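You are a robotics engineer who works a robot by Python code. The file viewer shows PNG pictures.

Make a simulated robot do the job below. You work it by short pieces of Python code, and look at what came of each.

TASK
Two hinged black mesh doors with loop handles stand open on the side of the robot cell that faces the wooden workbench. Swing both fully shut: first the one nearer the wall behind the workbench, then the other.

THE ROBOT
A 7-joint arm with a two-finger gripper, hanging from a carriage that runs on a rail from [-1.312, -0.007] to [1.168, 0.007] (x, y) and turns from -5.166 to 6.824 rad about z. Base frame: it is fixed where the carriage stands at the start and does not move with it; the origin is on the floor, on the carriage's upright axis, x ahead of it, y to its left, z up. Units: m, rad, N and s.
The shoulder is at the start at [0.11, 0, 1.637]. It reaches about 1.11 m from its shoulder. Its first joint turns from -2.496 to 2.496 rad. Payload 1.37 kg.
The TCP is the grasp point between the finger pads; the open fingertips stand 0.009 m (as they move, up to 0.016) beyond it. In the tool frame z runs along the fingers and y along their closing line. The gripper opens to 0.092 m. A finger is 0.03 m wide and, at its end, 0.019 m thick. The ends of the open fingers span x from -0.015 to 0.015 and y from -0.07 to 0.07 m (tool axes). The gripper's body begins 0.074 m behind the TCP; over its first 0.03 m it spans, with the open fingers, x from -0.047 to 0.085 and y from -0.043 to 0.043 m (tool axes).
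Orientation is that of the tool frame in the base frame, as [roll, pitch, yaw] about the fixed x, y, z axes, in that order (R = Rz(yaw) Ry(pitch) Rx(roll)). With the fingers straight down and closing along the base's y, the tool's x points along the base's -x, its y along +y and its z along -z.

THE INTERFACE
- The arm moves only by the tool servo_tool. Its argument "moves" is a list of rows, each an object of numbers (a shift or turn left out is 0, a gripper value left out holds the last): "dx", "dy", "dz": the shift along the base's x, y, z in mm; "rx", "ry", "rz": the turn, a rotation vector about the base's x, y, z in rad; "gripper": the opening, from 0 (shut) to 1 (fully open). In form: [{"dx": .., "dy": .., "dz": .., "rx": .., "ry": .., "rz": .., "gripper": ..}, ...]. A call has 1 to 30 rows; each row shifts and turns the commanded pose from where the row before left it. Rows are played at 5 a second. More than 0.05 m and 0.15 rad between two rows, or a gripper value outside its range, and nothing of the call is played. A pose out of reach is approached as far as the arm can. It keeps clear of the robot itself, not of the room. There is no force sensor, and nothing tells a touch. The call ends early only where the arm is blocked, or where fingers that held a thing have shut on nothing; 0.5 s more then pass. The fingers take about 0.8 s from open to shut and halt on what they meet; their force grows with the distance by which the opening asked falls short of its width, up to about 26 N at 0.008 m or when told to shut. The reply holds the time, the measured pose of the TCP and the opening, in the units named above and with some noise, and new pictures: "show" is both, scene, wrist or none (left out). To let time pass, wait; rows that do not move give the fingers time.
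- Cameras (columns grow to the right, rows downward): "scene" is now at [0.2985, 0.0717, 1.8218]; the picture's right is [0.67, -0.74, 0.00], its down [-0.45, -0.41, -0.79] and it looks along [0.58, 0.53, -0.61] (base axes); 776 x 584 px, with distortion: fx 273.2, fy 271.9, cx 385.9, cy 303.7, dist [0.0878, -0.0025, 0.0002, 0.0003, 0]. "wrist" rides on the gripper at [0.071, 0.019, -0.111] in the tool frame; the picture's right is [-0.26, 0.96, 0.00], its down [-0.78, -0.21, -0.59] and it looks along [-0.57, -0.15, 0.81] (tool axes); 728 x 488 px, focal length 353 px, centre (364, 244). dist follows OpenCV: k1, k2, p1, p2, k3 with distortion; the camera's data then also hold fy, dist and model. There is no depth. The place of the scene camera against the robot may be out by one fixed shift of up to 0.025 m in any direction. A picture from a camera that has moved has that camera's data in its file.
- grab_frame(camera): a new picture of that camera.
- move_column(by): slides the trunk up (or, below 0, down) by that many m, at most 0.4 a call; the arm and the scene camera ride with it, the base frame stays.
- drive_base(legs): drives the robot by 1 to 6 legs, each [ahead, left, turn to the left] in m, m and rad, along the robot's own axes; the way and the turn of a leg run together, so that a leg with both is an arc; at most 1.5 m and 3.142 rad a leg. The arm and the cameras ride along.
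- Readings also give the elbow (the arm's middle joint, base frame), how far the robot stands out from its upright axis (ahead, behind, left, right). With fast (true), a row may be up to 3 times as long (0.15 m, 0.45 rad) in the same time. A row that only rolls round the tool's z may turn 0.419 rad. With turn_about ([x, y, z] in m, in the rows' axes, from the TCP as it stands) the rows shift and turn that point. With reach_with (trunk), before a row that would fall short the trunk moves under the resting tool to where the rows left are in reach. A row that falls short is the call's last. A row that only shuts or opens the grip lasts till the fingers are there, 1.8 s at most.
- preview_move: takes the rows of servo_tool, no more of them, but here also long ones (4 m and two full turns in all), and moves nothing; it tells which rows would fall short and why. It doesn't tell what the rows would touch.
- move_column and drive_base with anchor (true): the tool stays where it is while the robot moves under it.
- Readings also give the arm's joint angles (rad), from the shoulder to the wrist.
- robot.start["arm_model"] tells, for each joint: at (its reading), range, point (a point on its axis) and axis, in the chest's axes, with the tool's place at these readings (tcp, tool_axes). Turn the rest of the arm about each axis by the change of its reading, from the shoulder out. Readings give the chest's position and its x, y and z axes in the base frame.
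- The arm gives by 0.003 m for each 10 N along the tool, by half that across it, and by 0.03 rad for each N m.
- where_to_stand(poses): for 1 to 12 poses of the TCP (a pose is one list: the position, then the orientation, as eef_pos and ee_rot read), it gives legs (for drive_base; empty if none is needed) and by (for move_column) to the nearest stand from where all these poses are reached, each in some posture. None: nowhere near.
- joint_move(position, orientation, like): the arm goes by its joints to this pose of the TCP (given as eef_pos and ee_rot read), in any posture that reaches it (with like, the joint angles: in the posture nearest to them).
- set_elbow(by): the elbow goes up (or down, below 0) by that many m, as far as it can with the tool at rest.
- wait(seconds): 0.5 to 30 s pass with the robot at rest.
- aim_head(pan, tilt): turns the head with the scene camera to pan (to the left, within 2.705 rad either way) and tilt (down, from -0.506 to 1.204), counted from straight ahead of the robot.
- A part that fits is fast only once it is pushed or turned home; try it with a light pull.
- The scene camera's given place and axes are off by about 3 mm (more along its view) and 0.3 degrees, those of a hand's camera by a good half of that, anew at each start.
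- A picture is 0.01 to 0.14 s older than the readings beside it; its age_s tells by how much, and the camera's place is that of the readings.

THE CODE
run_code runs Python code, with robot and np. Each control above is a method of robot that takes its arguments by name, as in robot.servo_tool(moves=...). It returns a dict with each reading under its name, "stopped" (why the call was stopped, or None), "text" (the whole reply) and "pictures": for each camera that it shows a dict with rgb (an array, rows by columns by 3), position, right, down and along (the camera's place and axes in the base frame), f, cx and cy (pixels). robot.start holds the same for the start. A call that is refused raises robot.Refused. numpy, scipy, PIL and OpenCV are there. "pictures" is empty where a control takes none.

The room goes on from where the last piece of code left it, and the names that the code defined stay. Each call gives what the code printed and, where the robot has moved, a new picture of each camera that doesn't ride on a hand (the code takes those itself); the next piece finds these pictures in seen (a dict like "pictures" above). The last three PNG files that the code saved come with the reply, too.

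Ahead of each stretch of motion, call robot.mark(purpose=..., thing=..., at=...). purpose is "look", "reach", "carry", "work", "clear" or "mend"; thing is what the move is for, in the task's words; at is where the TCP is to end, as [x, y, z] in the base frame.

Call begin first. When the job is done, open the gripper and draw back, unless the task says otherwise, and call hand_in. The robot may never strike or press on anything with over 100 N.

Request:
begin()

```text
The code runs in /workdir/runs/start0.
time: 0.0
eef_pos: [0.524, 0.6006, 1.2797]
ee_rot: [-3.141, -0.001, 3.139]
width: 0.0915
joint angles: [-0.967, 0.569, 0.0, 0.035, 0.0, -0.616, 0.969]
elbow: [0.3934, 0.4135, 1.5353]
trunk travel left (down, up): [-0.469, 0.112]
robot x, y, heading: [-0.0009, -0.0022, -0.003]
stands out: [0.59, 0.14, 0.672, 0.108]
chest position: [0.0012, -0.0005, 1.5518]
chest axes: [[1.0, 0.0, 0.0], [0.0, 1.0, 0.0], [0.0, 0.0, 1.0]]
head pan, tilt: [0.74, 0.658]
at 0 s; pictures: scene
```

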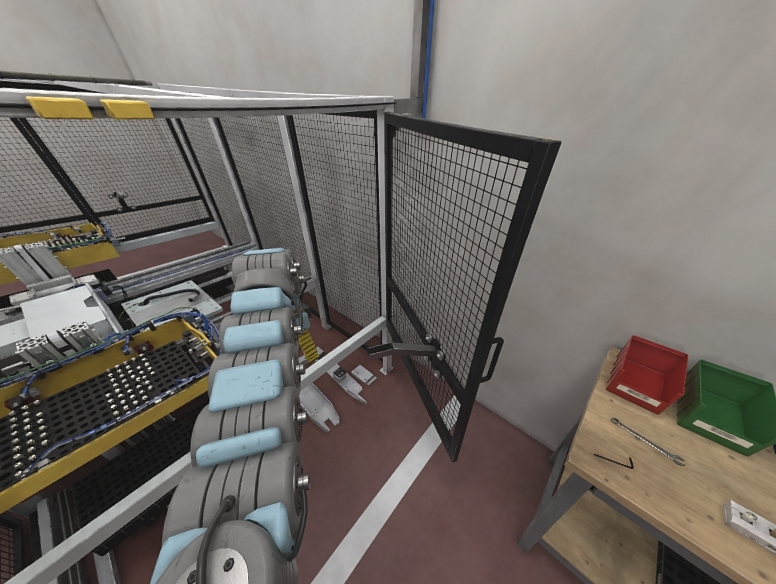

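```python
import json, cv2
from PIL import Image
for k,v in robot.start.items():
    if k!='pictures': print(k, v)
p=robot.start['pictures']
for c in p:
    print(c,{k:v for k,v in p[c].items() if k!='rgb'})
r=robot.grab_frame(camera='wrist')
print(r['text'])
w=r['pictures']['wrist']
print({k:v for k,v in w.items() if k!='rgb'})
Image.fromarray(w['rgb']).save('w0.png')
Image.fromarray(p['scene']['rgb']).resize((1552,1168),Image.LANCZOS).save('s0.png')
print([m for m in dir(robot) if not m.startswith('_')])
```

```text
stopped None
text time: 0.0
eef_pos: [0.524, 0.6006, 1.2797]
ee_rot: [-3.141, -0.001, 3.139]
width: 0.0915
joint angles: [-0.967, 0.569, 0.0, 0.035, 0.0, -0.616, 0.969]
elbow: [0.3934, 0.4135, 1.5353]
trunk travel left (down, up): [-0.469, 0.112]
robot x, y, heading: [-0.0009, -0.0022, -0.003]
stands out: [0.59, 0.14, 0.672, 0.108]
chest position: [0.0012, -0.0005, 1.5518]
chest axes: [[1.0, 0.0, 0.0], [0.0, 1.0, 0.0], [0.0, 0.0, 1.0]]
head pan, tilt: [0.74, 0.658]
time 0.0
eef_pos [0.524, 0.6006, 1.2797]
ee_rot [-3.141, -0.001, 3.139]
width 0.0915
joint angles [-0.967, 0.569, 0.0, 0.035, 0.0, -0.616, 0.969]
elbow [0.3934, 0.4135, 1.5353]
trunk travel left (down, up) [-0.469, 0.112]
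robot x, y, heading [-0.0009, -0.0022, -0.003]
stands out [0.59, 0.14, 0.672, 0.108]
chest position [0.0012, -0.0005, 1.5518]
chest axes [[1.0, 0.0, 0.0], [0.0, 1.0, 0.0], [0.0, 0.0, 1.0]]
head pan, tilt [0.74, 0.658]
arm_model {'at': [-0.96744, 0.56933, -0.00017, 0.03456, -0.00017, -0.6154, 0.96796], 'range': [[-2.46091, 2.46091], [-0.41888, 0.64577], [-0.62832, 0.62832], [-0.29671, 0.64577], [-2.86234, 2.86234], [-0.68068, 0.68068], [-3.00197, 3.00197]], 'point': [[0.11, 0.0, 0.085], [0.166, 0.0812, -0.086], [0.2426, 0.1925, -0.0673], [0.3944, 0.4129, -0.0162], [0.4316, 0.467, 0.0024], [0.5237, 0.6006, -0.0594], [0.5237, 0.6006, -0.1194]], 'axis': [[0.0, 0.0, -1.0], [2.4704, -1.7021, 0.0], [0.1551, 0.225, -1.9812], [3.2945, -2.2685, 0.0002], [0.5457, 0.7926, 0.2719], [2.4708, -1.7015, 0.0006], [0.0002, 0.0, -1.0]], 'slides': [False, False, False, False, False, False, False], 'tcp': [0.5237, 0.6006, -0.2724], 'tool_axes': [[-1.0, 0.0002, -0.0002], [0.0002, 1.0, 0.0], [0.0002, 0.0, -1.0]]}
scene {'position': array([0.2985, 0.0717, 1.8218]), 'right': array([ 0.6747, -0.7381,  0.    ]), 'down': array([-0.4509, -0.4122, -0.7917]), 'along': array([ 0.5843,  0.5342, -0.6109]), 'f': 273.2, 'cx': 385.9, 'cy': 303.7, 'fy': 271.9, 'dist': array([ 0.0878, -0.0025,  0.0002,  0.0003,  0.    ]), 'model': 'radial', 'age_s': 0.088}
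wrist {'position': array([0.453 , 0.6202, 1.3901]), 'right': array([2.618e-01, 9.651e-01, 9.000e-04]), 'down': array([ 0.7788, -0.2118,  0.5905]), 'along': array([ 0.57  , -0.1539, -0.8071]), 'f': 353.2, 'cx': 364.0, 'cy': 244.0, 'age_s': 0.07}
taken
{'position': array([0.453 , 0.6202, 1.3901]), 'right': array([2.618e-01, 9.651e-01, 9.000e-04]), 'down': array([ 0.7788, -0.2118,  0.5905]), 'along': array([ 0.57  , -0.1539, -0.8071]), 'f': 353.2, 'cx': 364.0, 'cy': 244.0, 'age_s': 0.07}
['Refused', 'start']
at 0 s; pictures: w0.png, s0.png
```

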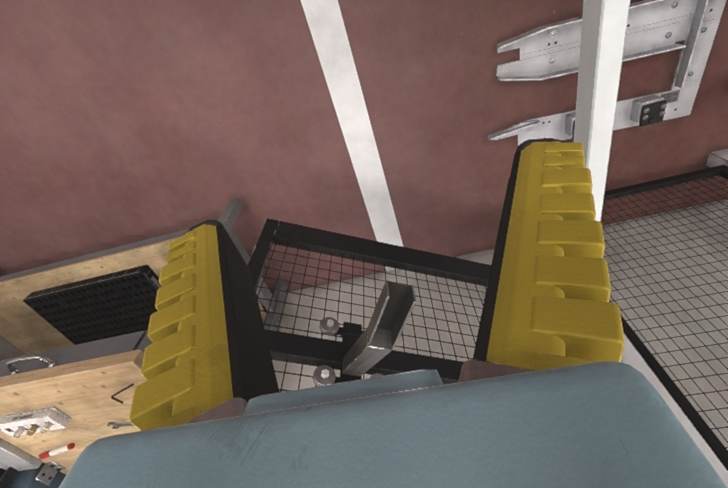

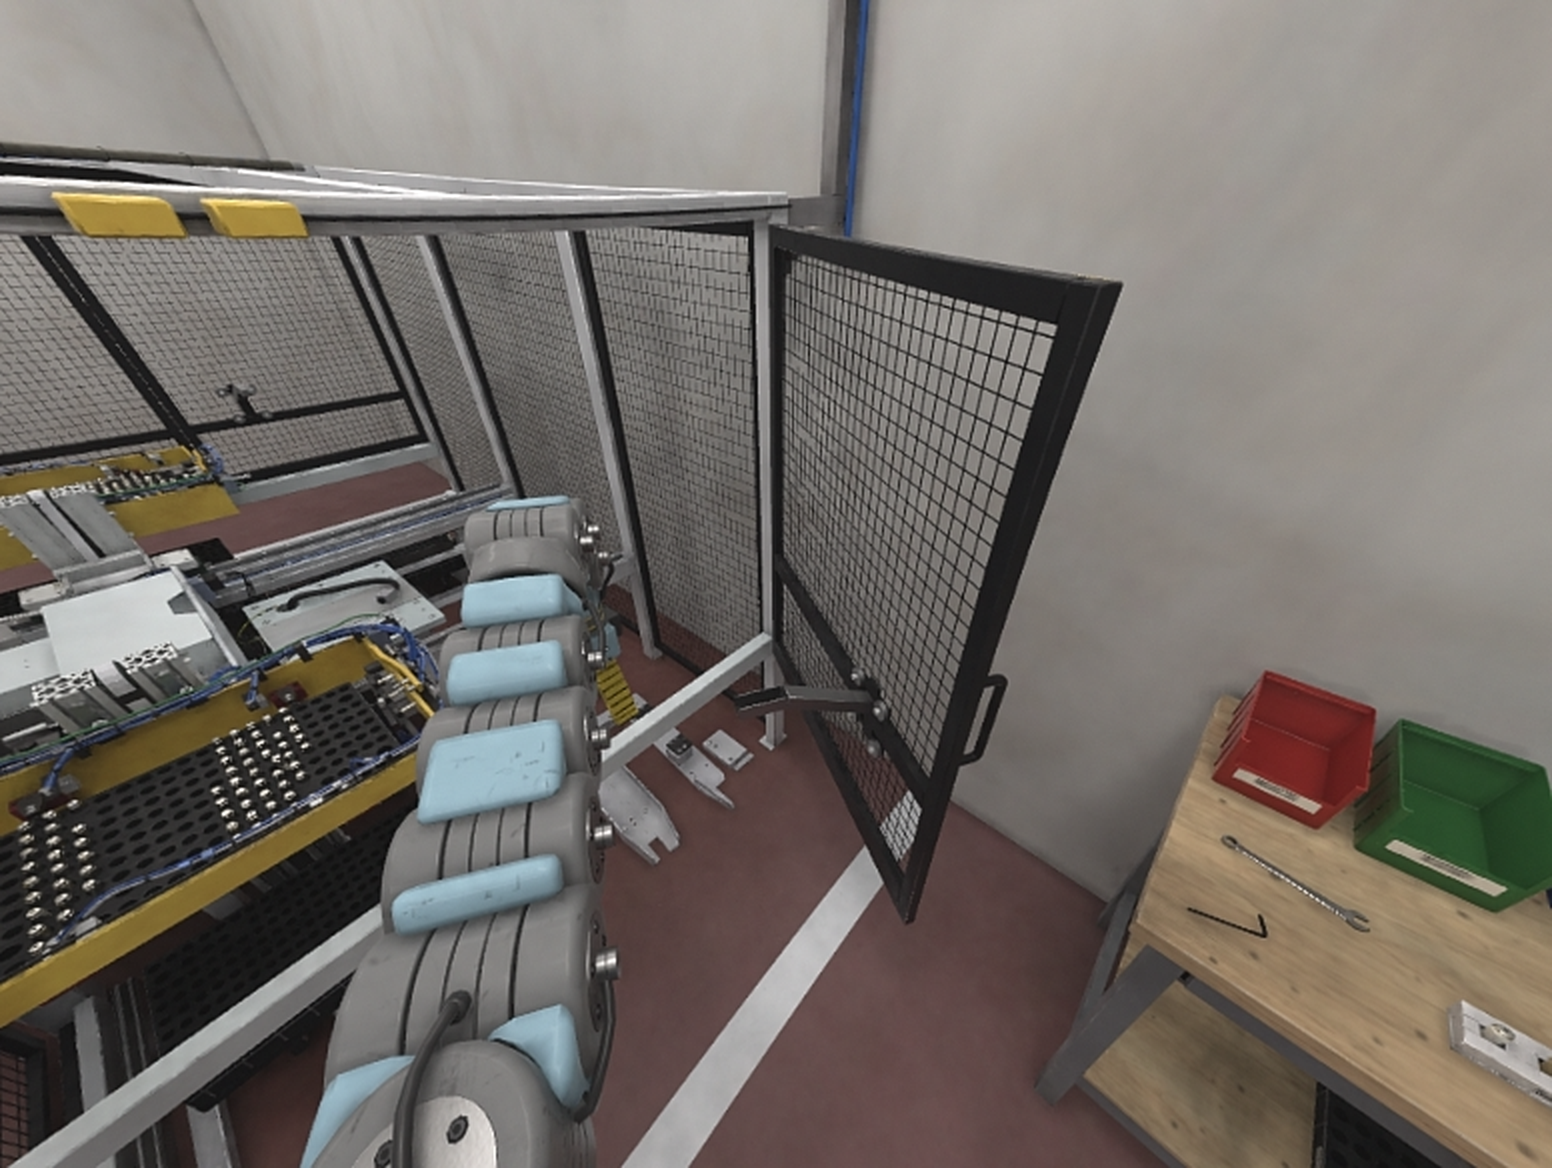

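```python
S={}
S['a']=robot.start['pictures']['scene']
W0=w
def save(p,name,scale=2):
    im=Image.fromarray(p['rgb']); im=im.resize((int(im.width*scale),int(im.height*scale)),Image.LANCZOS); im.save(name)
robot.mark(purpose='look',thing='the other mesh door',at=robot.start['eef_pos'])
r=robot.aim_head(pan=2.2,tilt=0.55)
print(r['text'])
S['b']=r['pictures']['scene']
print({k:v for k,v in S['b'].items() if k!='rgb'})
save(S['b'],'s1.png')
```

```text
time: 2.0
eef_pos: [0.524, 0.6006, 1.2797]
ee_rot: [-3.141, -0.001, 3.139]
width: 0.0915
joint angles: [-0.967, 0.569, 0.0, 0.035, 0.0, -0.616, 0.969]
elbow: [0.3934, 0.4135, 1.5353]
trunk travel left (down, up): [-0.469, 0.112]
robot x, y, heading: [-0.0009, -0.0022, -0.003]
stands out: [0.59, 0.14, 0.672, 0.108]
chest position: [0.0012, -0.0005, 1.5518]
chest axes: [[1.0, 0.0, 0.0], [0.0, 1.0, 0.0], [0.0, 0.0, 1.0]]
head pan, tilt: [2.201, 0.55]
{'position': array([0.1545, 0.0898, 1.8336]), 'right': array([0.8076, 0.5897, 0.    ]), 'down': array([ 0.3078, -0.4216, -0.853 ]), 'along': array([-0.503 ,  0.6888, -0.522 ]), 'f': 273.2, 'cx': 385.9, 'cy': 303.7, 'fy': 271.9, 'dist': array([ 0.0878, -0.0025,  0.0002,  0.0003,  0.    ]), 'model': 'radial', 'age_s': 0.097}
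at 2 s; pictures: scene, s1.png
```

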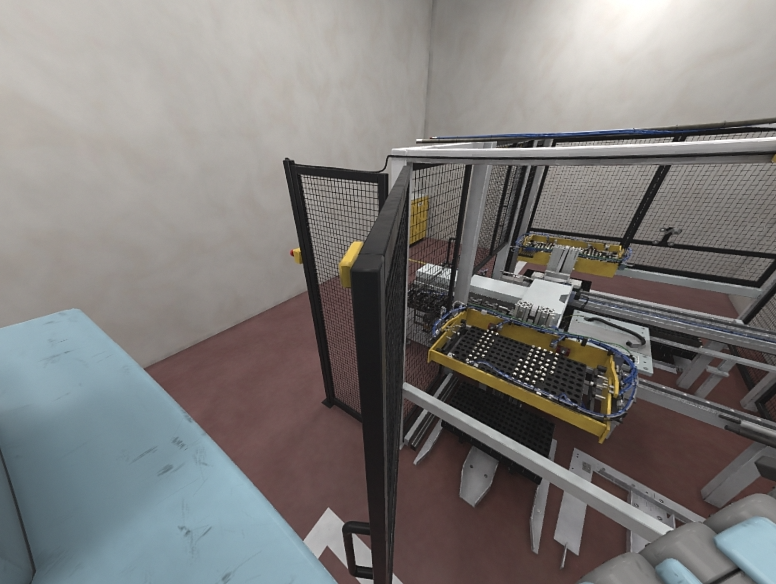

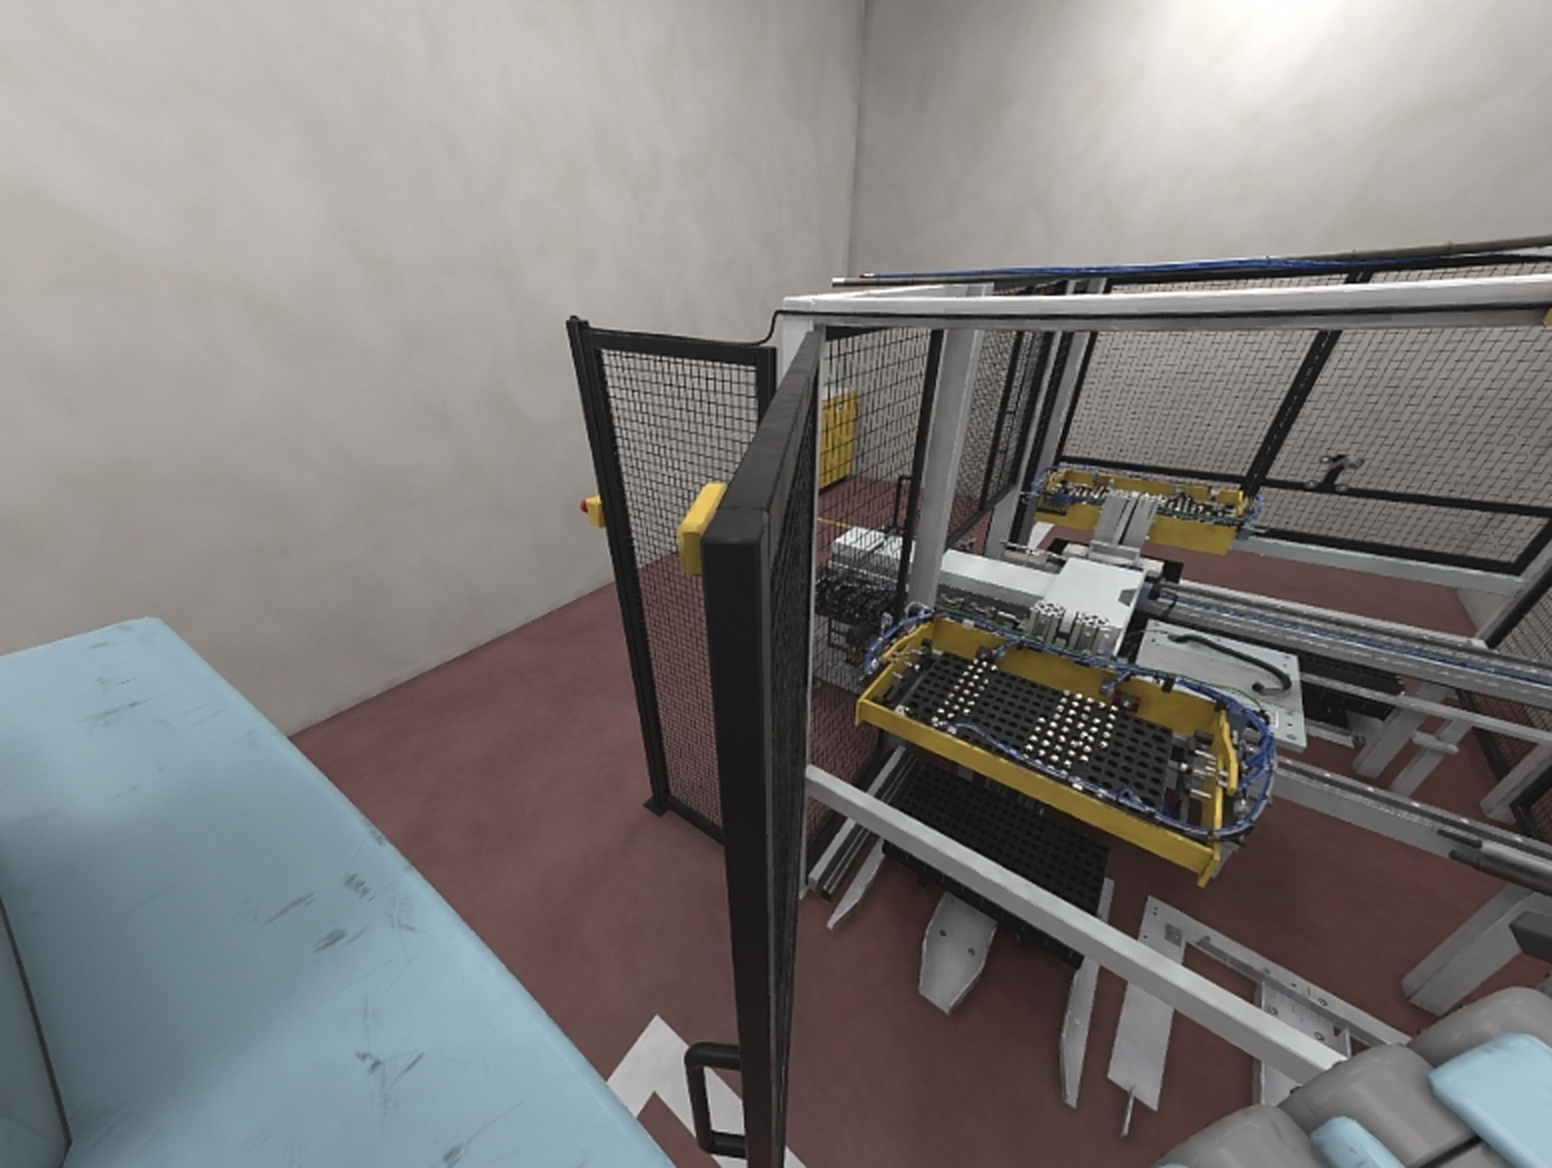

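```python
def ray(p,u,v):
    K=np.array([[p['f'],0,p['cx']],[0,p.get('fy',p['f']),p['cy']],[0,0,1]])
    d=np.array(p.get('dist',np.zeros(5)),float)
    n=cv2.undistortPointsIter(np.array([[[u,v]]],float),K,d,None,None,(3,100,1e-9))[0,0]
    v_=np.array(p['right'])*n[0]+np.array(p['down'])*n[1]+np.array(p['along'])
    return np.array(p['position']),v_/np.linalg.norm(v_)
def proj(p,X):
    X=np.atleast_2d(np.array(X,float))-np.array(p['position'])
    c=np.stack([X@p['right'],X@p['down'],X@p['along']],1)
    K=np.array([[p['f'],0,p['cx']],[0,p.get('fy',p['f']),p['cy']],[0,0,1]])
    d=np.array(p.get('dist',np.zeros(5)),float)
    return cv2.projectPoints(c,np.zeros(3),np.zeros(3),K,d)[0][:,0]
def onp(p,u,v,ax,val):
    o,d=ray(p,u,v); return o+d*(val-o[ax])/d[ax]
def tri(obs):
    A=np.zeros((3,3));b=np.zeros(3)
    for p,u,v in obs:
        o,d=ray(p,u,v);M=np.eye(3)-np.outer(d,d);A+=M;b+=M@o
    X=np.linalg.solve(A,b)
    return X,[np.round(proj(p,X)[0]-[u,v],1) for p,u,v in obs]
def crop(p,x0,y0,x1,y1,name,s=6,gamma=0.7):
    a=(255*(p['rgb'][y0:y1,x0:x1]/255.)**gamma).astype(np.uint8)
    a=cv2.resize(a,None,fx=s,fy=s,interpolation=cv2.INTER_CUBIC)
    st=10 if s>=5 else 20
    for x in range((x0//st+1)*st,x1,st):
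        X=int((x-x0+.5)*s); cv2.line(a,(X,0),(X,8),(0,255,0),1); cv2.putText(a,str(x),(X-12,20),0,0.38,(0,255,0),1)
    for y in range((y0//st+1)*st,y1,st):
        Y=int((y-y0+.5)*s); cv2.line(a,(0,Y),(8,Y),(0,255,0),1); cv2.putText(a,str(y),(10,Y+4),0,0.38,(0,255,0),1)
    Image.fromarray(a).save(name)
np.set_printoptions(precision=4,suppress=True)
print('post foot A',onp(S['a'],386,371,2,0))
print('post foot B',onp(S['b'],403,447,2,0))
print('fence foot',onp(S['b'],329,403,2,0))
print('door1 bottom corner',tri([(S['a'],455,461),(W0,269,220)]))
print('wall',onp(S['a'],480,402,2,0),onp(S['a'],550,449,2,0))
print('bench leg',onp(S['a'],523,548,2,0))
crop(S['a'],350,300,520,480,'c1.png')
crop(S['a'],360,80,580,190,'c2.png')
crop(W0,200,180,520,420,'c3.png',4)
```

```text
post foot A [1.3691 1.0495 0.    ]
post foot B [-0.4087  1.0585 -0.    ]
fence foot [-1.0799  1.0102  0.    ]
door1 bottom corner (array([0.901 , 0.2205, 0.5416]), [array([-0.1,  0.2]), array([0.1, 0.2])])
wall [1.6318 0.3567 0.    ] [ 1.6299 -0.1027  0.    ]
bench leg [ 1.0478 -0.1469  0.    ]
at 2 s; pictures: c1.png, c2.png, c3.png
```

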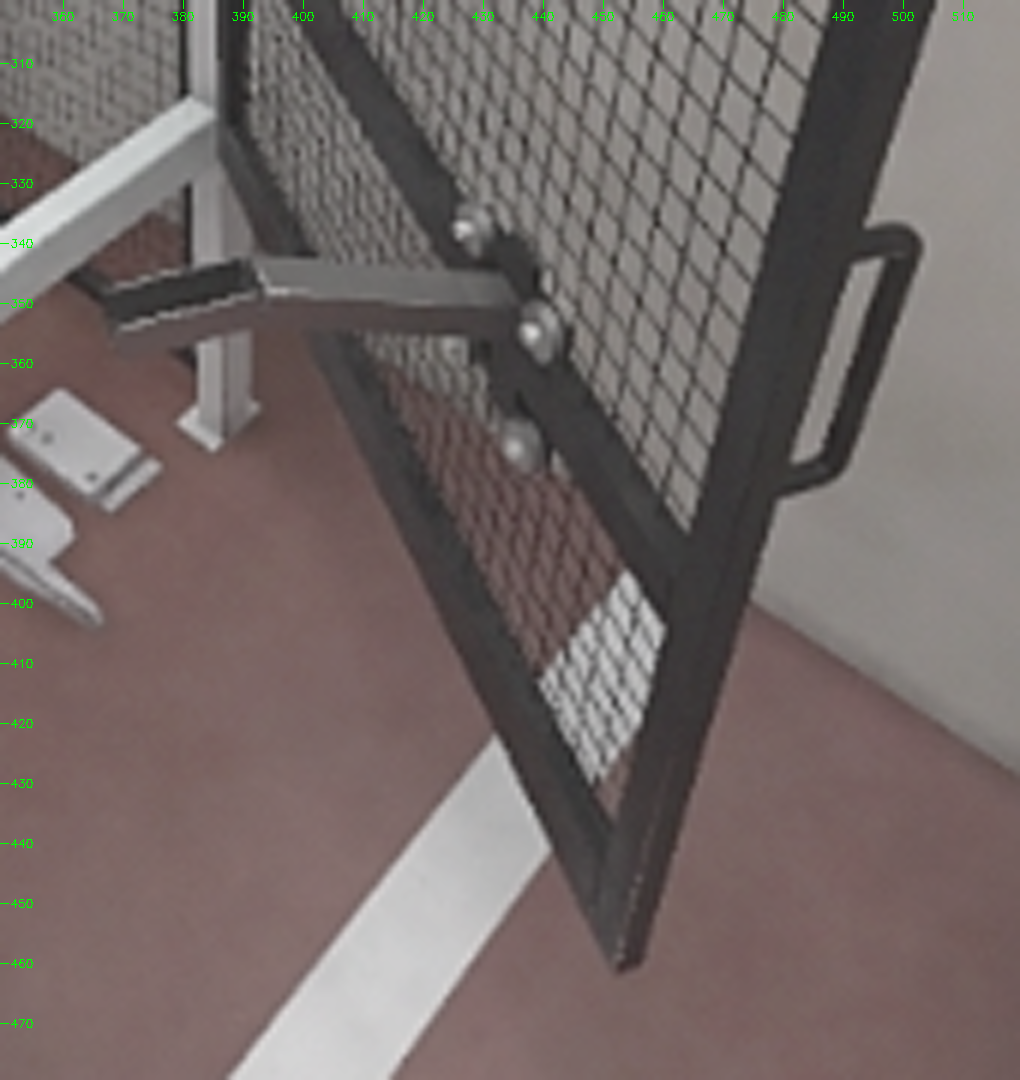

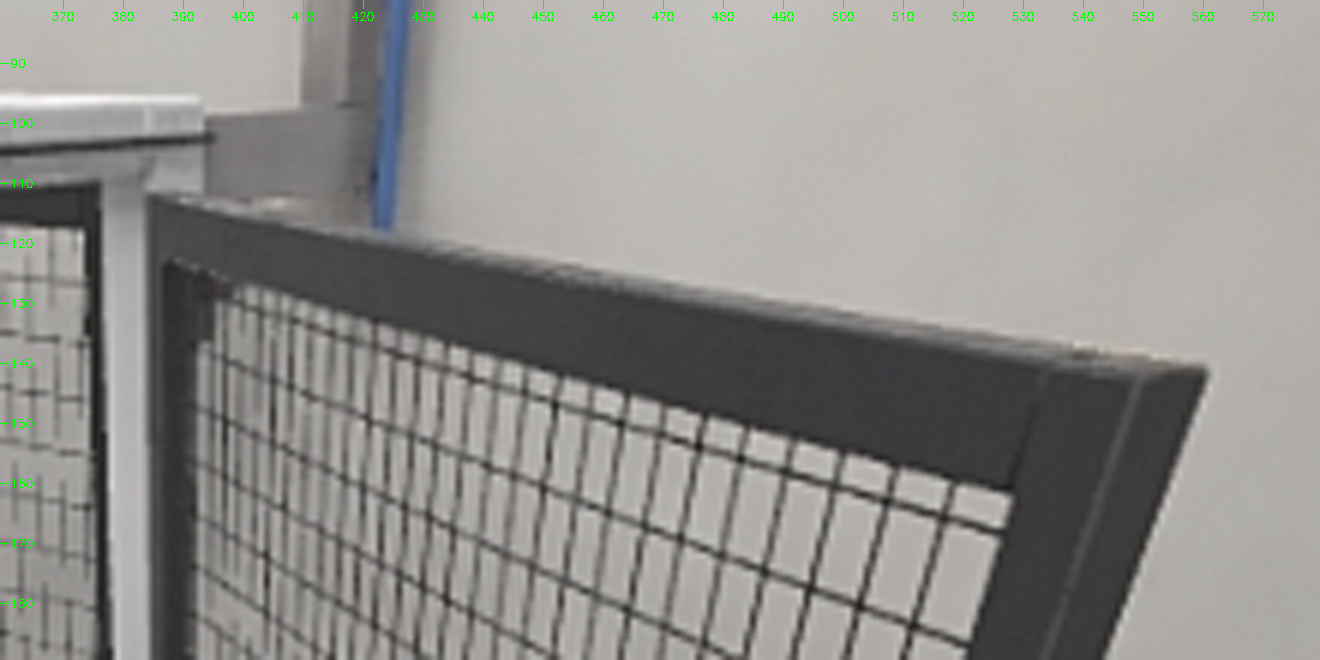

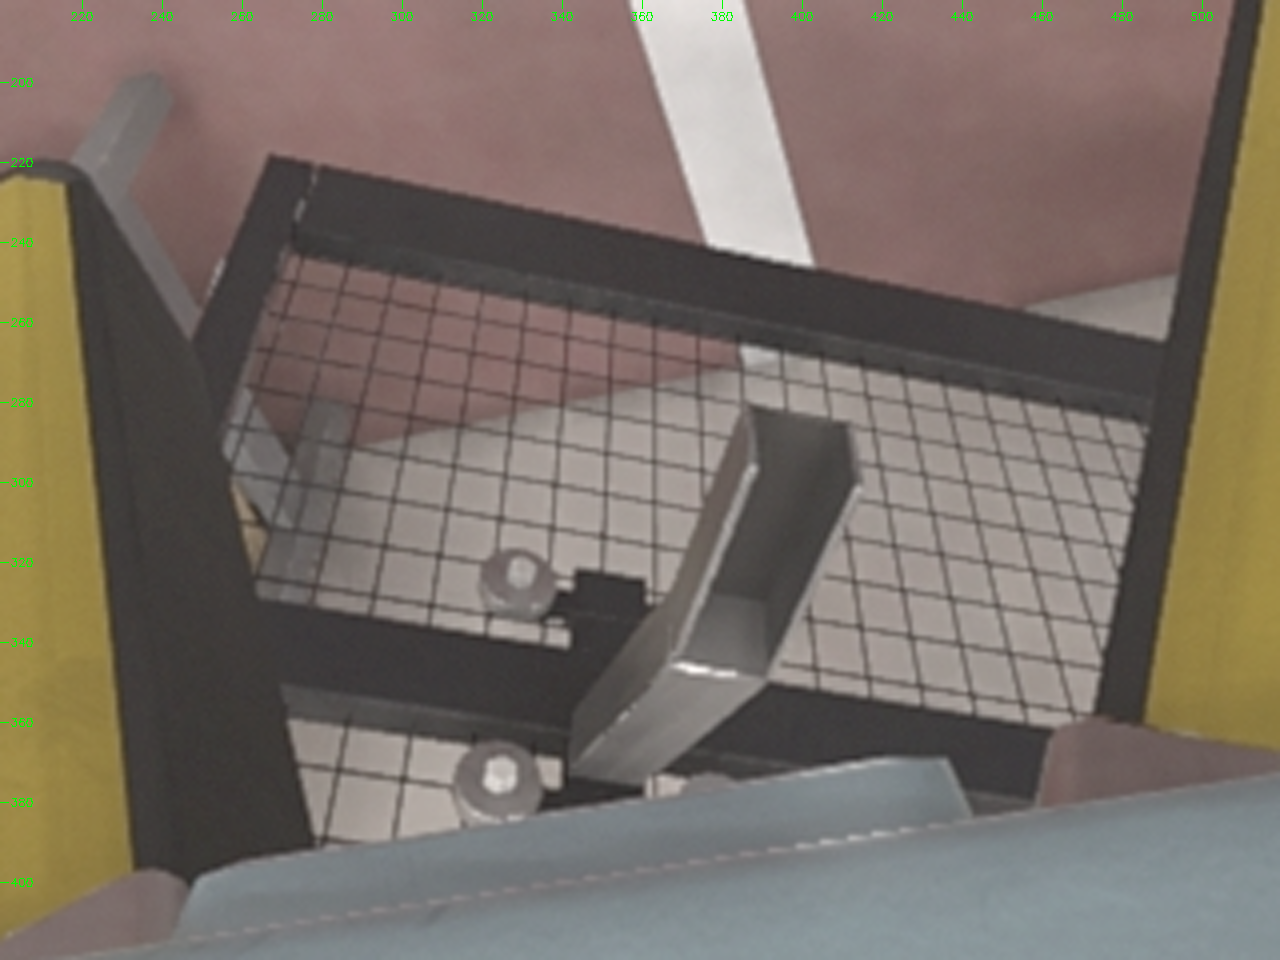

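```python
def onvert(p,u,v,xy):
    o,d=ray(p,u,v); t=((np.array(xy)-o[:2])@d[:2])/(d[:2]@d[:2]); return o+t*d
print('top inner corner',onvert(S['a'],549.5,142.5,(0.901,0.2205)))
print('top outer corner',onvert(S['a'],561,141,(0.925,0.207)))
print('hinge bottom',onp(S['a'],386,329,2,0.5416))
print('hinge top',onvert(S['a'],384,112,(1.33,1.03)))
print('frame top',onvert(S['a'],393,96,(1.39,1.03)))
print('bolt',tri([(S['a'],438,355,),(W0,324.5,373)]),tri([(S['a'],435.3,374),(W0,329.3,322.3)]))
print('chute',tri([(S['a'],393.5,348),(W0,368,345.5)]))
print('handle top',onvert(S['a'],501,340,(0.965,0.2)),onvert(S['a'],488,377,(0.965,0.2)))
crop(S['b'],320,130,440,310,'c1.png')
crop(S['b'],320,480,430,584,'c2.png',8)
crop(S['b'],370,360,470,470,'c3.png',8)
```

```text
top inner corner [0.8951 0.2413 1.7407]
top outer corner [0.9188 0.2312 1.7405]
hinge bottom [1.3133 0.9986 0.5416]
hinge top [1.3322 1.0276 1.7355]
frame top [1.3898 1.0302 1.7836]
bolt (array([0.9644, 0.4082, 1.0203]), [array([ 0.1, -0.7]), array([-0.8, -1.5])]) (array([0.9665, 0.4072, 0.9031]), [array([ 0.1, -0.5]), array([-0.5, -0.9])])
chute (array([0.8323, 0.5212, 1.0823]), [array([ 0.1, -1. ]), array([-1.4, -2.4])])
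handle top [0.9617 0.2154 1.2327] [0.9617 0.2152 1.0581]
at 2 s; pictures: c1.png, c2.png, c3.png
```

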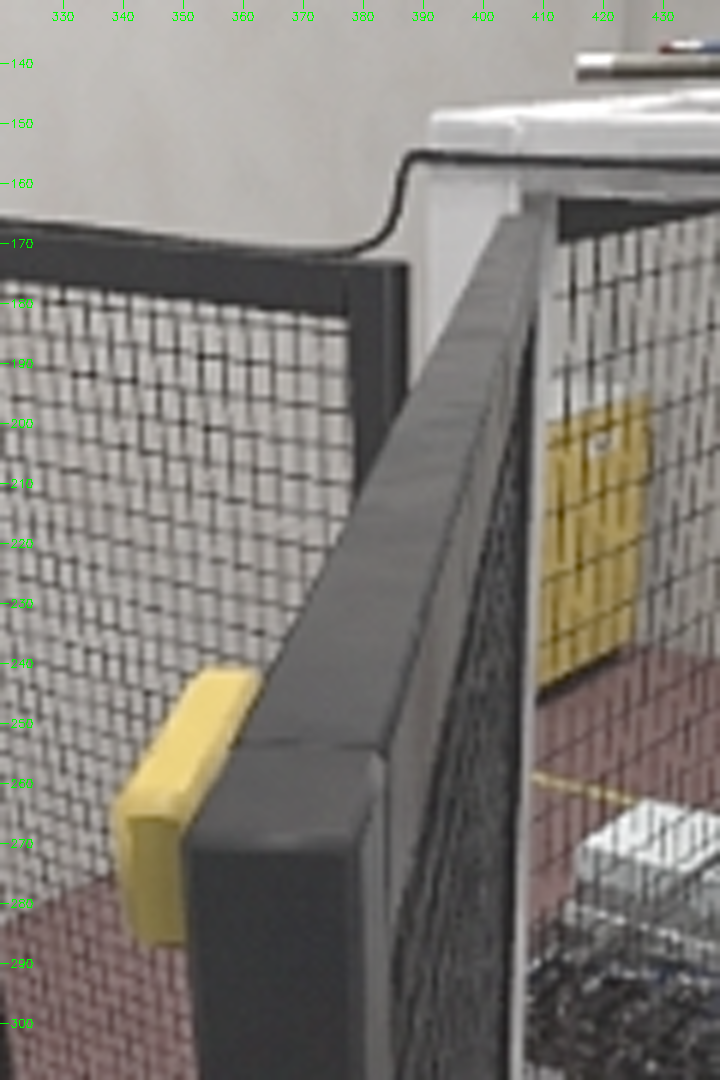

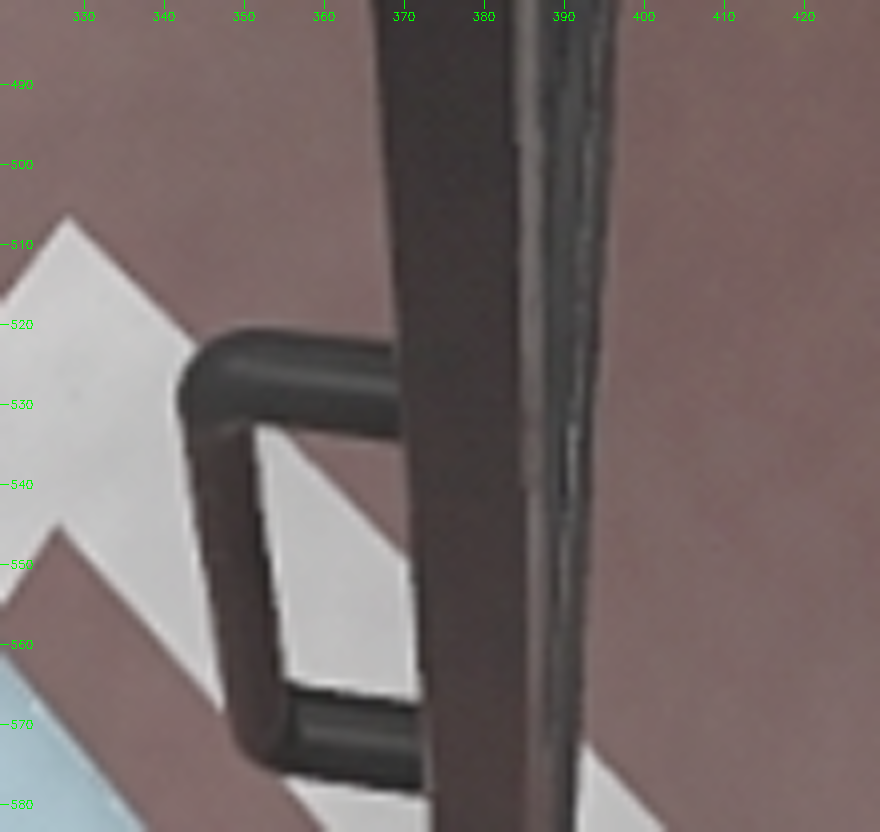

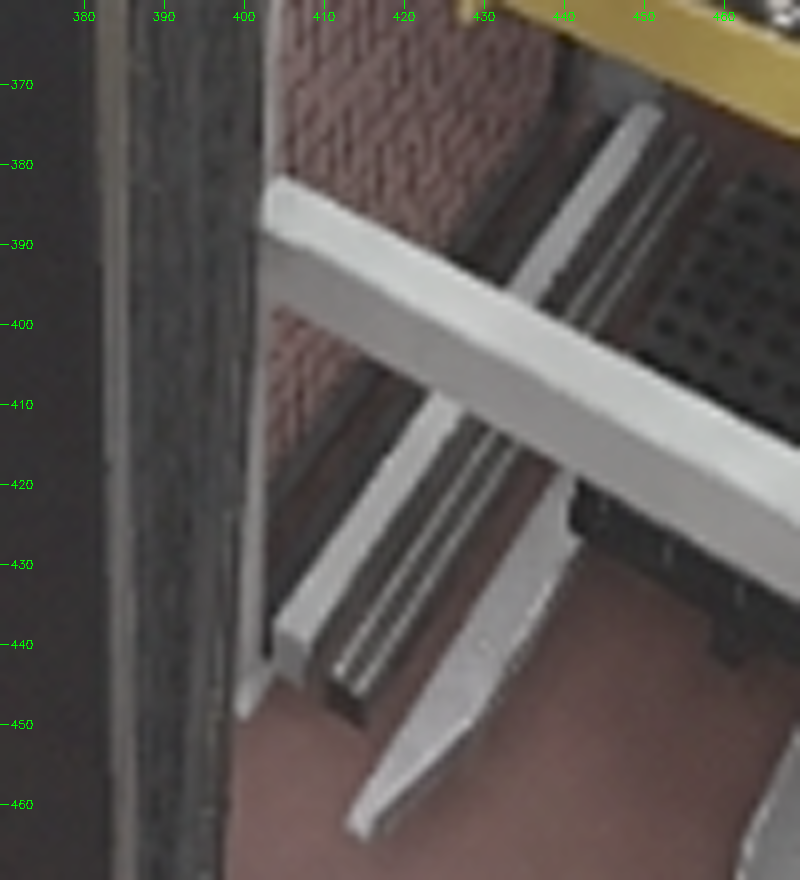

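```python
def azel(p,u,v):
    o,d=ray(p,u,v); return np.degrees(np.arctan2(d[1],d[0])).round(2),np.degrees(np.arcsin(d[2])).round(2)
def edge_x(p,y,x0,x1,sign):
    g=p['rgb'][y-1:y+2,:,:].astype(float).mean((0,2))
    dg=sign*(g[x0+1:x1+1]-g[x0:x1]); i=np.argmax(dg)
    lo=max(i-2,0);hi=min(i+3,len(dg)); ww=np.clip(dg[lo:hi],0,None)
    return x0+0.5+(ww*np.arange(lo,hi)).sum()/ww.sum()
for y in range(146,460,20):
    xe=561+(y-141)*(456.5-561)/(460-141)
    x=edge_x(S['a'],y,int(xe-6),int(xe+5),1); print(y,round(x,1),azel(S['a'],x,y))
print()
for y in range(295,580,25):
    xe=351+(y-271)*(373-351)/(584-271)
    x=edge_x(S['b'],y,int(xe-4),int(xe+4),-1); print(y,round(x,1),azel(S['b'],x,y))
print('post', azel(S['a'],376.3,112),azel(S['a'],382.3,365))
print('room corner',azel(S['b'],433,3),azel(S['b'],425,135))
print('fence',azel(S['b'],283.5,162),azel(S['b'],326,398))
for q in [(351,271),(379,271),(403,165),(408,165),(359,254),(384,254)]:
    print(q,onp(S['b'],*q,2,1.738))
for q in [(402.5,388.5),(470,424),(665,535)]:
    print(q,onp(S['b'],*q,1,1.03))
for q in [(385,320),(350,344),(8,583)]:
    print(q,onp(S['a'],*q,1,1.03))
```

```text
146 559.6 (np.float64(14.36), np.float64(-7.87))
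166 552.2 (np.float64(14.34), np.float64(-10.52))
186 544.9 (np.float64(14.33), np.float64(-13.38))
206 537.9 (np.float64(14.28), np.float64(-16.45))
226 530.8 (np.float64(14.26), np.float64(-19.74))
246 523.8 (np.float64(14.23), np.float64(-23.22))
266 517.1 (np.float64(14.18), np.float64(-26.88))
286 510.3 (np.float64(14.15), np.float64(-30.7))
306 503.6 (np.float64(14.11), np.float64(-34.64))
326 497.1 (np.float64(14.05), np.float64(-38.65))
346 490.9 (np.float64(13.96), np.float64(-42.68))
366 484.5 (np.float64(13.92), np.float64(-46.69))
386 478.3 (np.float64(13.85), np.float64(-50.62))
406 472.2 (np.float64(13.78), np.float64(-54.43))
426 466.4 (np.float64(13.66), np.float64(-58.08))
446 460.6 (np.float64(13.51), np.float64(-61.53))

295 351.1 (np.float64(134.46), np.float64(-29.38))
320 353.3 (np.float64(134.4), np.float64(-34.61))
345 355.3 (np.float64(134.34), np.float64(-39.79))
370 357.3 (np.float64(134.3), np.float64(-44.8))
395 359.2 (np.float64(134.25), np.float64(-49.56))
420 358.3 (np.float64(135.07), np.float64(-53.96))
445 363.5 (np.float64(133.92), np.float64(-58.16))
470 365.1 (np.float64(133.89), np.float64(-61.92))
495 367.0 (np.float64(133.73), np.float64(-65.35))
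520 369.0 (np.float64(133.49), np.float64(-68.45))
545 370.7 (np.float64(133.35), np.float64(-71.24))
570 373.5 (np.float64(132.6), np.float64(-73.78))
post (np.float64(44.05), np.float64(-3.51)) (np.float64(43.59), np.float64(-50.3))
room corner (np.float64(119.62), np.float64(13.88)) (np.float64(119.37), np.float64(-0.46))
fence (np.float64(144.15), np.float64(-4.46)) (np.float64(143.91), np.float64(-48.96))
(351, 271) [0.0081 0.2411 1.738 ]
(379, 271) [0.0268 0.2549 1.738 ]
(403, 165) [-0.4493  1.0198  1.738 ]
(408, 165) [-0.4343  1.0294  1.738 ]
(359, 254) [-0.0119  0.2743  1.738 ]
(384, 254) [0.0072 0.2884 1.738 ]
(402.5, 388.5) [-0.4141  1.03    0.5899]
(470, 424) [-0.0208  1.03    0.6096]
(665, 535) [0.6393 1.03   0.6201]
(385, 320) [1.3375 1.03   0.5894]
(350, 344) [1.0203 1.03   0.5981]
(8, 583) [-0.2556  1.03    0.6253]
at 2 s; pictures: none, as the robot has not moved
```

```python
from scipy.spatial.transform import Rotation as Rot, Slerp
from scipy.optimize import least_squares
AM=robot.start['arm_model']; Q0=np.array(AM['at']); RNG=np.array(AM['range']); PT=np.array(AM['point']); AX=np.array(AM['axis'])
G=np.linalg.norm(AX,axis=1)
def Rz(a): return np.array([[np.cos(a),-np.sin(a),0],[np.sin(a),np.cos(a),0],[0,0,1]])
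def rv(v): return cv2.Rodrigues(np.array(v,float))[0]
def fk(q,base=(0,0,1.5518)):
    R=Rz(base[1]); t=np.array([base[0],base[0]*0.0056,base[2]]); pts=[];axs=[]
    for i in range(7):
        pts.append(R@PT[i]+t); axs.append(R@AX[i])
        Ri=rv(AX[i]*(q[i]-Q0[i])); t=t+R@(PT[i]-Ri@PT[i]); R=R@Ri
    return R@np.array(AM['tcp'])+t, R@np.array(AM['tool_axes']).T, np.array(pts),np.array(axs)
def ik(p,R,q,base,n=40,qref=None):
    q=np.array(q,float)
    for it in range(n):
        pp,RR,pts,axs=fk(q,base)
        e=np.r_[p-pp,0.3*Rot.from_matrix(R@RR.T).as_rotvec()]
        if np.linalg.norm(e)<1e-4 and it>1: break
        a=axs/G[:,None]
        J=np.r_[np.cross(a,pp-pts).T,0.3*a.T]
        Ji=J.T@np.linalg.inv(J@J.T+1e-4*np.eye(6))
        dq=Ji@e
        if qref is not None and it<2:
            z=np.zeros(7); z[2]=-(q[2]-qref)*G[2]*0.3
            dq+=(np.eye(7)-Ji@J)@z
        dq*=min(1,0.3/max(np.abs(dq).max(),1e-9))
        q=np.clip(q+dq/G,RNG[:,0],RNG[:,1])
    return q,np.linalg.norm(e)
def toolR(yaw,tilt):
    z=np.array([np.cos(yaw)*np.cos(tilt),np.sin(yaw)*np.cos(tilt),-np.sin(tilt)])
    x=np.array([np.cos(yaw)*np.sin(tilt),np.sin(yaw)*np.sin(tilt),np.cos(tilt)])
    return np.stack([x,np.cross(z,x),z],1)
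print(fk(np.zeros(7))[2],fk(np.zeros(7))[:2])
H={1:np.array([1.34,1.01]),2:np.array([-0.445,1.01])}
def dframe(k,a):
    s=-1 if k==1 else 1
    u=np.array([s*np.cos(a),-np.sin(a)]); n=np.array([-s*np.sin(a),-np.cos(a)])
    return u,n
def hpose(k,a,tilt,z=1.16,back=0,L=0.87,off=0.06,dyaw=0):
    u,n=dframe(k,a); R=toolR(np.arctan2(-n[1],-n[0])+dyaw,tilt)
    return np.r_[H[k]+L*u+off*n,z]-back*R[:,2],R
def pl(p,R): return [float(x) for x in np.r_[p,Rot.from_matrix(R).as_euler('xyz')]]
for tilt in (0,0.4,0.7):
    poses=[pl(*hpose(1,np.radians(61),tilt,back=0.08))]+[pl(*hpose(1,np.radians(a),tilt)) for a in (61,50,40,30,20,10,0)]
    print(tilt,robot.where_to_stand(poses=poses))
print(robot.preview_move(moves=[{'dx':0,'dy':-400,'dz':-100}]))
```

```text
[[ 0.11    0.      1.6368]
 [ 0.2086 -0.      1.4658]
 [ 0.2087  0.      1.3294]
 [ 0.2227 -0.      1.0573]
 [ 0.2227  0.      0.9891]
 [ 0.1191 -0.0001  0.8497]
 [ 0.1191 -0.      0.7897]] (array([ 0.1191, -0.0001,  0.6367]), array([[-1.    , -0.0001,  0.0001],
       [-0.0001,  1.    , -0.    ],
       [-0.0001, -0.    , -1.    ]]))
solution.py:74: UserWarning: Gimbal lock detected. Setting third angle to zero since it is not possible to uniquely determine all angles.
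0 {'stopped': None, 'text': 'legs: [[0.7445, 0.0042, 0.0], [0.0, 0.0, 1.571]]\nby: 0.0', 'legs': [[0.7445, 0.0042, 0.0], [0.0, 0.0, 1.571]], 'by': 0.0, 'pictures': {}}
0.4 {'stopped': None, 'text': 'legs: [[0.5195, 0.0029, 0.0], [0.0, 0.0, 0.524]]\nby: 0.0', 'legs': [[0.5195, 0.0029, 0.0], [0.0, 0.0, 0.524]], 'by': 0.0, 'pictures': {}}
0.7 {'stopped': None, 'text': 'legs: [[0.4445, 0.0025, 0.0], [0.0, 0.0, 0.524]]\nby: 0.0', 'legs': [[0.4445, 0.0025, 0.0], [0.0, 0.0, 0.524]], 'by': 0.0, 'pictures': {}}
{'stopped': None, 'text': 'would fall short: row 1 (row 1: joint 3, 6 at its end (1 is at the shoulder); short by 0.281 m and 0.0 rad; the last pose is in reach with the trunk moved by 0.1 m; with reach_with the robot looks for a place from which the rows are in reach)', 'would fall short': 'row 1 (row 1: joint 3, 6 at its end (1 is at the shoulder); short by 0.281 m and 0.0 rad; the last pose is in reach with the trunk moved by 0.1 m; with reach_with the robot looks for a place from which the rows are in reach)', 'pictures': {}}
at 2 s; pictures: scene
```

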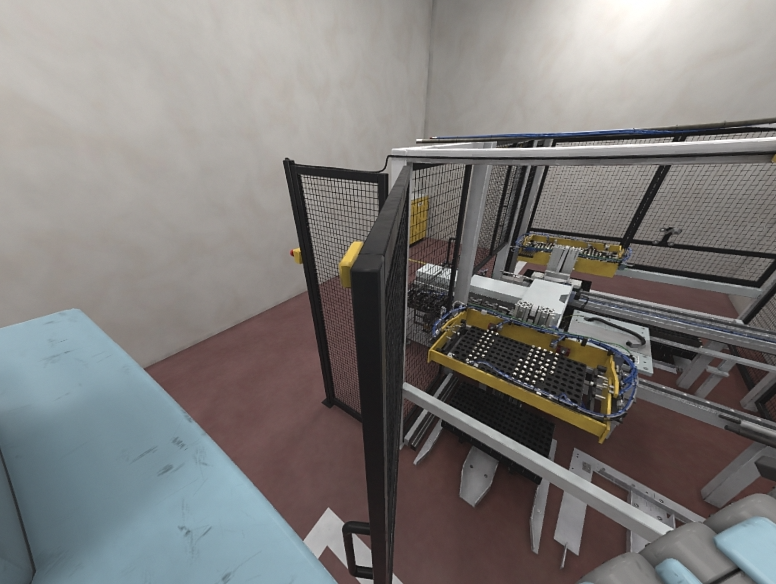

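```python
import time
def armpts(q,base):
    p,R,pts,_=fk(q,base); out=[]
    segs=[(pts[0],pts[1],.09),(pts[1],pts[2],.085),(pts[2],pts[3],.08),(pts[3],pts[4],.075),(pts[4],pts[5],.07),(pts[5],p-0.12*R[:,2],.06)]
    for a,b,r in segs:
        for s in np.linspace(0,1,4): out.append(np.r_[a+(b-a)*s,r])
    out.append(np.r_[p+R@np.array([.071,.019,-.115]),.035])
    return np.array(out)
def doordist(P,k,a):
    u,n=dframe(k,a); d=P[:,:2]-H[k]
    du=np.maximum(np.maximum(-d@u,d@u-0.9),0); dn=np.maximum(np.abs(d@n+0.005)-0.015,0); dz=np.maximum(np.maximum(0.54-P[:,2],P[:,2]-1.74),0)
    return np.sqrt(du**2+dn**2+dz**2)-P[:,3]
def marg(q): return np.minimum(q-RNG[:,0],RNG[:,1]-q)*G
rng=np.random.default_rng(0)
def sols(p,R,base,N=12):
    out=[]
    for i in range(N):
        q=rng.uniform(RNG[:,0],RNG[:,1])*0.7; q[2]=0; q[3]=abs(q[3]); q[0]=-(np.arctan2(p[1],p[0]-base[0])-base[1])
        q,e=ik(p,R,q,base)
        if e<1e-3:
            for j in range(8): q,e=ik(p,R,q,base,qref=0)
            if e<1e-3 and not any(np.abs((q-o)*G).max()<0.4 for o in out): out.append(q)
    return out
t=time.time()
for tilt in (0.2,0.45,0.7):
  for base in [(0.55,0.5,1.5518),(0.6,1.0,1.5518),(0.7,1.57,1.5518),(0.45,0,1.5518)]:
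    for q in sols(*hpose(1,np.radians(61),tilt,back=0.06),base):
        qs=[];ok=True;cl=9
        for a in np.radians(np.linspace(61,0,13)):
            q,e=ik(*hpose(1,a,tilt),q,base,qref=0); qs.append(q); cl=min(cl,doordist(armpts(q,base)[:20],1,a).min())
            if e>1e-3: ok=False;break
        print(tilt,base,ok,round(np.degrees(a)),np.round(qs[0],2),np.round(qs[-1],2),'m',np.min([marg(x) for x in qs],0).round(2),'cl',round(cl,3))
print(time.time()-t)
```

```text
0.2 (0.6, 1.0, 1.5518) False 56 [-0.03  0.35  0.56 -0.3  -2.62  0.57  2.81] [-0.44  0.21  0.59 -0.3  -2.2   0.68  2.61] m [2.02 0.87 0.07 0.   0.24 0.   0.19] cl -0.08
0.2 (0.7, 1.57, 1.5518) False 61 [ 1.67  0.48 -0.02 -0.3   0.43 -0.51  0.08] [ 1.67  0.48 -0.02 -0.3   0.43 -0.51  0.08] m [0.79 0.5  1.22 0.   2.44 0.5  2.92] cl 0.041
0.45 (0.55, 0.5, 1.5518) False 51 [ 0.59  0.52 -0.12 -0.3   0.58 -0.48  0.23] [ 1.2   0.47 -0.63 -0.3   1.12 -0.36  0.37] m [1.26 0.37 0.   0.   1.74 0.61 2.63] cl 0.101
0.45 (0.6, 1.0, 1.5518) False 61 [ 1.14  0.52 -0.1  -0.3   0.51 -0.46  0.17] [ 1.14  0.52 -0.1  -0.3   0.51 -0.46  0.17] m [1.32 0.37 1.07 0.   2.36 0.65 2.84] cl 0.071
0.45 (0.45, 0, 1.5518) False 41 [-0.1   0.51 -0.01 -0.19  0.57 -0.59  0.43] [ 0.47  0.4  -0.63 -0.3   1.45 -0.25  0.33] m [1.99 0.38 0.   0.   1.41 0.28 2.57] cl 0.1
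0.7 (0.7, 1.57, 1.5518) False 0 [ 1.    0.09  0.33  0.52 -1.29  0.68 -1.12] [-0.73  0.42  0.33 -0.15 -2.86 -0.05  0.71] m [1.46 0.68 0.59 0.   0.   0.   1.88] cl 0.002
4.865414142608643
at 2 s; pictures: none, as the robot has not moved
```

```python
cur=robot.start
def pose_of(r): return np.array(r['eef_pos']),Rot.from_euler('xyz',r['ee_rot']).as_matrix()
def rows_of(P,start,grip=None):
    rows=[];p0,R0=start
    for i,(p,R) in enumerate(P):
        d=(p-p0)*1000; w=Rot.from_matrix(R@R0.T).as_rotvec()
        row=dict(dx=float(d[0]),dy=float(d[1]),dz=float(d[2]),rx=float(w[0]),ry=float(w[1]),rz=float(w[2]))
        if grip is not None: row['gripper']=float(grip[i] if np.ndim(grip) else grip)
        rows.append(row);p0,R0=p,R
    return rows
def tolocal(pose,x,h,dz=0):
    return Rz(-h)@(pose[0]-np.array([x,0,dz])),Rz(-h)@pose[1]
def quad(v,s): return v[0]*(1-s)*(1-2*s)+v[1]*4*s*(1-s)+v[2]*s*(2*s-1)
def ppose(k,a,yaw,tilt,z,back=0.0,L=0.875,off=0.055):
    u,n=dframe(k,a); R=toolR(yaw,tilt)
    return np.r_[H[k]+L*u+off*n,z]-(0.02+back)*R[:,2],R
D=np.radians
def plan1(x,h,z,yaws,tilts,dz=0):
    pre=ppose(1,D(65),D(yaws[0]),D(tilts[0]),z); pre=(pre[0]+[0,-0.06,0],pre[1])
    P=[tolocal(pre,x,hh,dz) for hh in np.linspace(0,h,5)]
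    for s in np.linspace(0,1,13):
        P.append(tolocal(ppose(1,D(61)*(1-s),D(quad(yaws,s)),D(quad(tilts,s)),z),x,h,dz))
    return P
def simulate(P,q,start,base=(0,0,1.5518),qref=0):
    out=[];p0,R0=start
    for p,R in P:
        w=Rot.from_matrix(R@R0.T).as_rotvec(); n=int(max(np.linalg.norm(p-p0)/0.05,np.linalg.norm(w)/0.15))+1
        for s in np.arange(1,n+1)/n:
            q,e=ik(p0+(p-p0)*s,rv(w*s)@R0,q,base,qref=qref,n=15)
        out.append((q,e));p0,R0=p,R
    return out
t=time.time()
for args in [(0.447,D(90),1.13,(120,135,100),(30,5,25)),(0.447,D(90),1.13,(120,120,120),(15,15,15)),(0.385,D(55),1.13,(120,125,105),(30,15,25)),(0.37,D(40),1.13,(120,125,105),(30,15,25))]:
    P=plan1(*args)
    print(args,robot.preview_move(moves=rows_of(P,pose_of(cur)))['text'][:600],time.time()-t)
    for q,e in simulate(P,Q0,pose_of(cur))[::2]: print('   ',q.round(2),round(e,3))
```

```text
(0.447, np.float64(1.5707963267948966), 1.13, (120, 135, 100), (30, 5, 25)) would fall short: row 1, 2, 3, 4, 5, 6, 7, 8, 9, 10, 11, 12, 13, 14, 15, 16, 17, 18 (row 1: joint 3, 6 at its end (1 is at the shoulder); short by 0.345 m and 0.995 rad; another posture of the arm reaches the last pose; with reach_with the robot looks for a place from which the rows are in reach) 0.31398630142211914
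    [ 0.13  0.51  0.05 -0.23  0.69 -0.5   0.43] 0.0
    [ 1.03  0.5   0.04 -0.17  0.62 -0.57  0.51] 0.0
    [ 1.85  0.42  0.04  0.05  0.79 -0.68  0.92] 0.061
    [ 1.83  0.48 -0.07 -0.19  0.73 -0.55  0.49] 0.0
    [ 1.64  0.45 -0.05 -0.28  0.8  -0.51  0.19] 0.0
    [ 1.71  0.4  -0.27 -0.3   1.11 -0.44  0.12] 0.009
    [ 1.6   0.35 -0.38 -0.3   1.49 -0.37  0.01] 0.001
    [ 1.34  0.34 -0.45 -0.29  2.1  -0.34 -0.18] 0.0
    [ 0.83  0.42 -0.41 -0.29  2.82 -0.33 -0.17] 0.0
(0.447, np.float64(1.5707963267948966), 1.13, (120, 120, 120), (15, 15, 15)) would fall short: row 1, 3, 4, 5, 6, 9, 10, 11, 12, 13, 14, 15, 16, 17, 18 (row 1: joint 2, 3 at its end (1 is at the shoulder); short by 0.321 m and 1.03 rad; another posture of the arm reaches the last pose; with reach_with the robot looks for a place from which the rows are in reach) 0.7259104251861572
    [ 0.17  0.46  0.05 -0.18  0.78 -0.6   0.45] 0.0
    [ 1.06  0.44  0.05 -0.1   0.76 -0.68  0.59] 0.0
    [ 1.92  0.41  0.01  0.02  0.82 -0.67  0.85] 0.14
    [ 1.99  0.45 -0.14 -0.18  0.84 -0.56  0.53] 0.0
    [ 2.09  0.43 -0.32 -0.3   1.07 -0.41  0.21] 0.013
    [ 2.25  0.32 -0.53 -0.3   1.21 -0.27  0.23] 0.003
    [ 2.05  0.21 -0.54 -0.28  1.42 -0.17  0.04] 0.0
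    [ 1.59  0.23 -0.53 -0.19  1.69 -0.18  0.11] 0.0
    [ 0.9   0.35 -0.32 -0.13  1.96 -0.24  0.42] 0.0
(0.385, np.float64(0.9599310885968813), 1.13, (120, 125, 105), (30, 15, 25)) would fall short: row 4, 5, 9, 10, 11, 12, 13, 14, 15, 16, 17, 18 (row 4: joint 6 at its end (1 is at the shoulder); short by 0.012 m and 0.017 rad; another posture of the arm reaches the last pose; with reach_with the robot looks for a place from which the rows are in reach) 1.2060670852661133
    [ 0.11  0.49  0.05 -0.14  0.72 -0.57  0.63] 0.0
    [ 0.68  0.48  0.04 -0.1   0.69 -0.61  0.67] 0.0
    [ 1.23  0.43  0.02  0.02  0.76 -0.68  0.87] 0.027
    [ 1.19  0.49 -0.06 -0.22  0.78 -0.5   0.45] 0.0
    [ 1.32  0.46 -0.28 -0.3   1.05 -0.41  0.21] 0.024
    [ 1.45  0.37 -0.5  -0.3   1.28 -0.31  0.22] 0.002
    [ 1.27  0.27 -0.54 -0.28  1.58 -0.22  0.02] 0.0
    [ 0.94  0.23 -0.54 -0.19  1.81 -0.16  0.05] 0.0
    [ 0.31  0.31 -0.39 -0.09  2.11 -0.13  0.35] 0.0
(0.37, np.float64(0.6981317007977318), 1.13, (120, 125, 105), (30, 15, 25)) would fall short: row 5, 9, 10, 11, 12, 13, 14, 15, 16, 17, 18 (row 5: joint 6 at its end (1 is at the shoulder); short by 0.088 m and 0.14 rad; another posture of the arm reaches the last pose; with reach_with the robot looks for a place from which the rows are in reach) 1.5575950145721436
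    [ 0.11  0.48  0.05 -0.11  0.73 -0.6   0.69] 0.0
    [ 0.53  0.47  0.04 -0.09  0.71 -0.62  0.71] 0.0
    [ 0.91  0.45  0.04 -0.03  0.74 -0.67  0.8 ] 0.0
    [ 0.86  0.5  -0.03 -0.24  0.79 -0.49  0.42] 0.0
    [ 1.07  0.46 -0.31 -0.3   1.1  -0.4   0.23] 0.018
    [ 1.14  0.37 -0.5  -0.3   1.33 -0.31  0.2 ] 0.001
    [ 0.95  0.28 -0.53 -0.28  1.65 -0.23 -0.  ] 0.0
    [ 0.59  0.24 -0.53 -0.18  1.88 -0.17  0.06] 0.0
    [-0.06  0.34 -0.35 -0.09  2.17 -0.14  0.37] 0.0
at 2 s; pictures: scene
```

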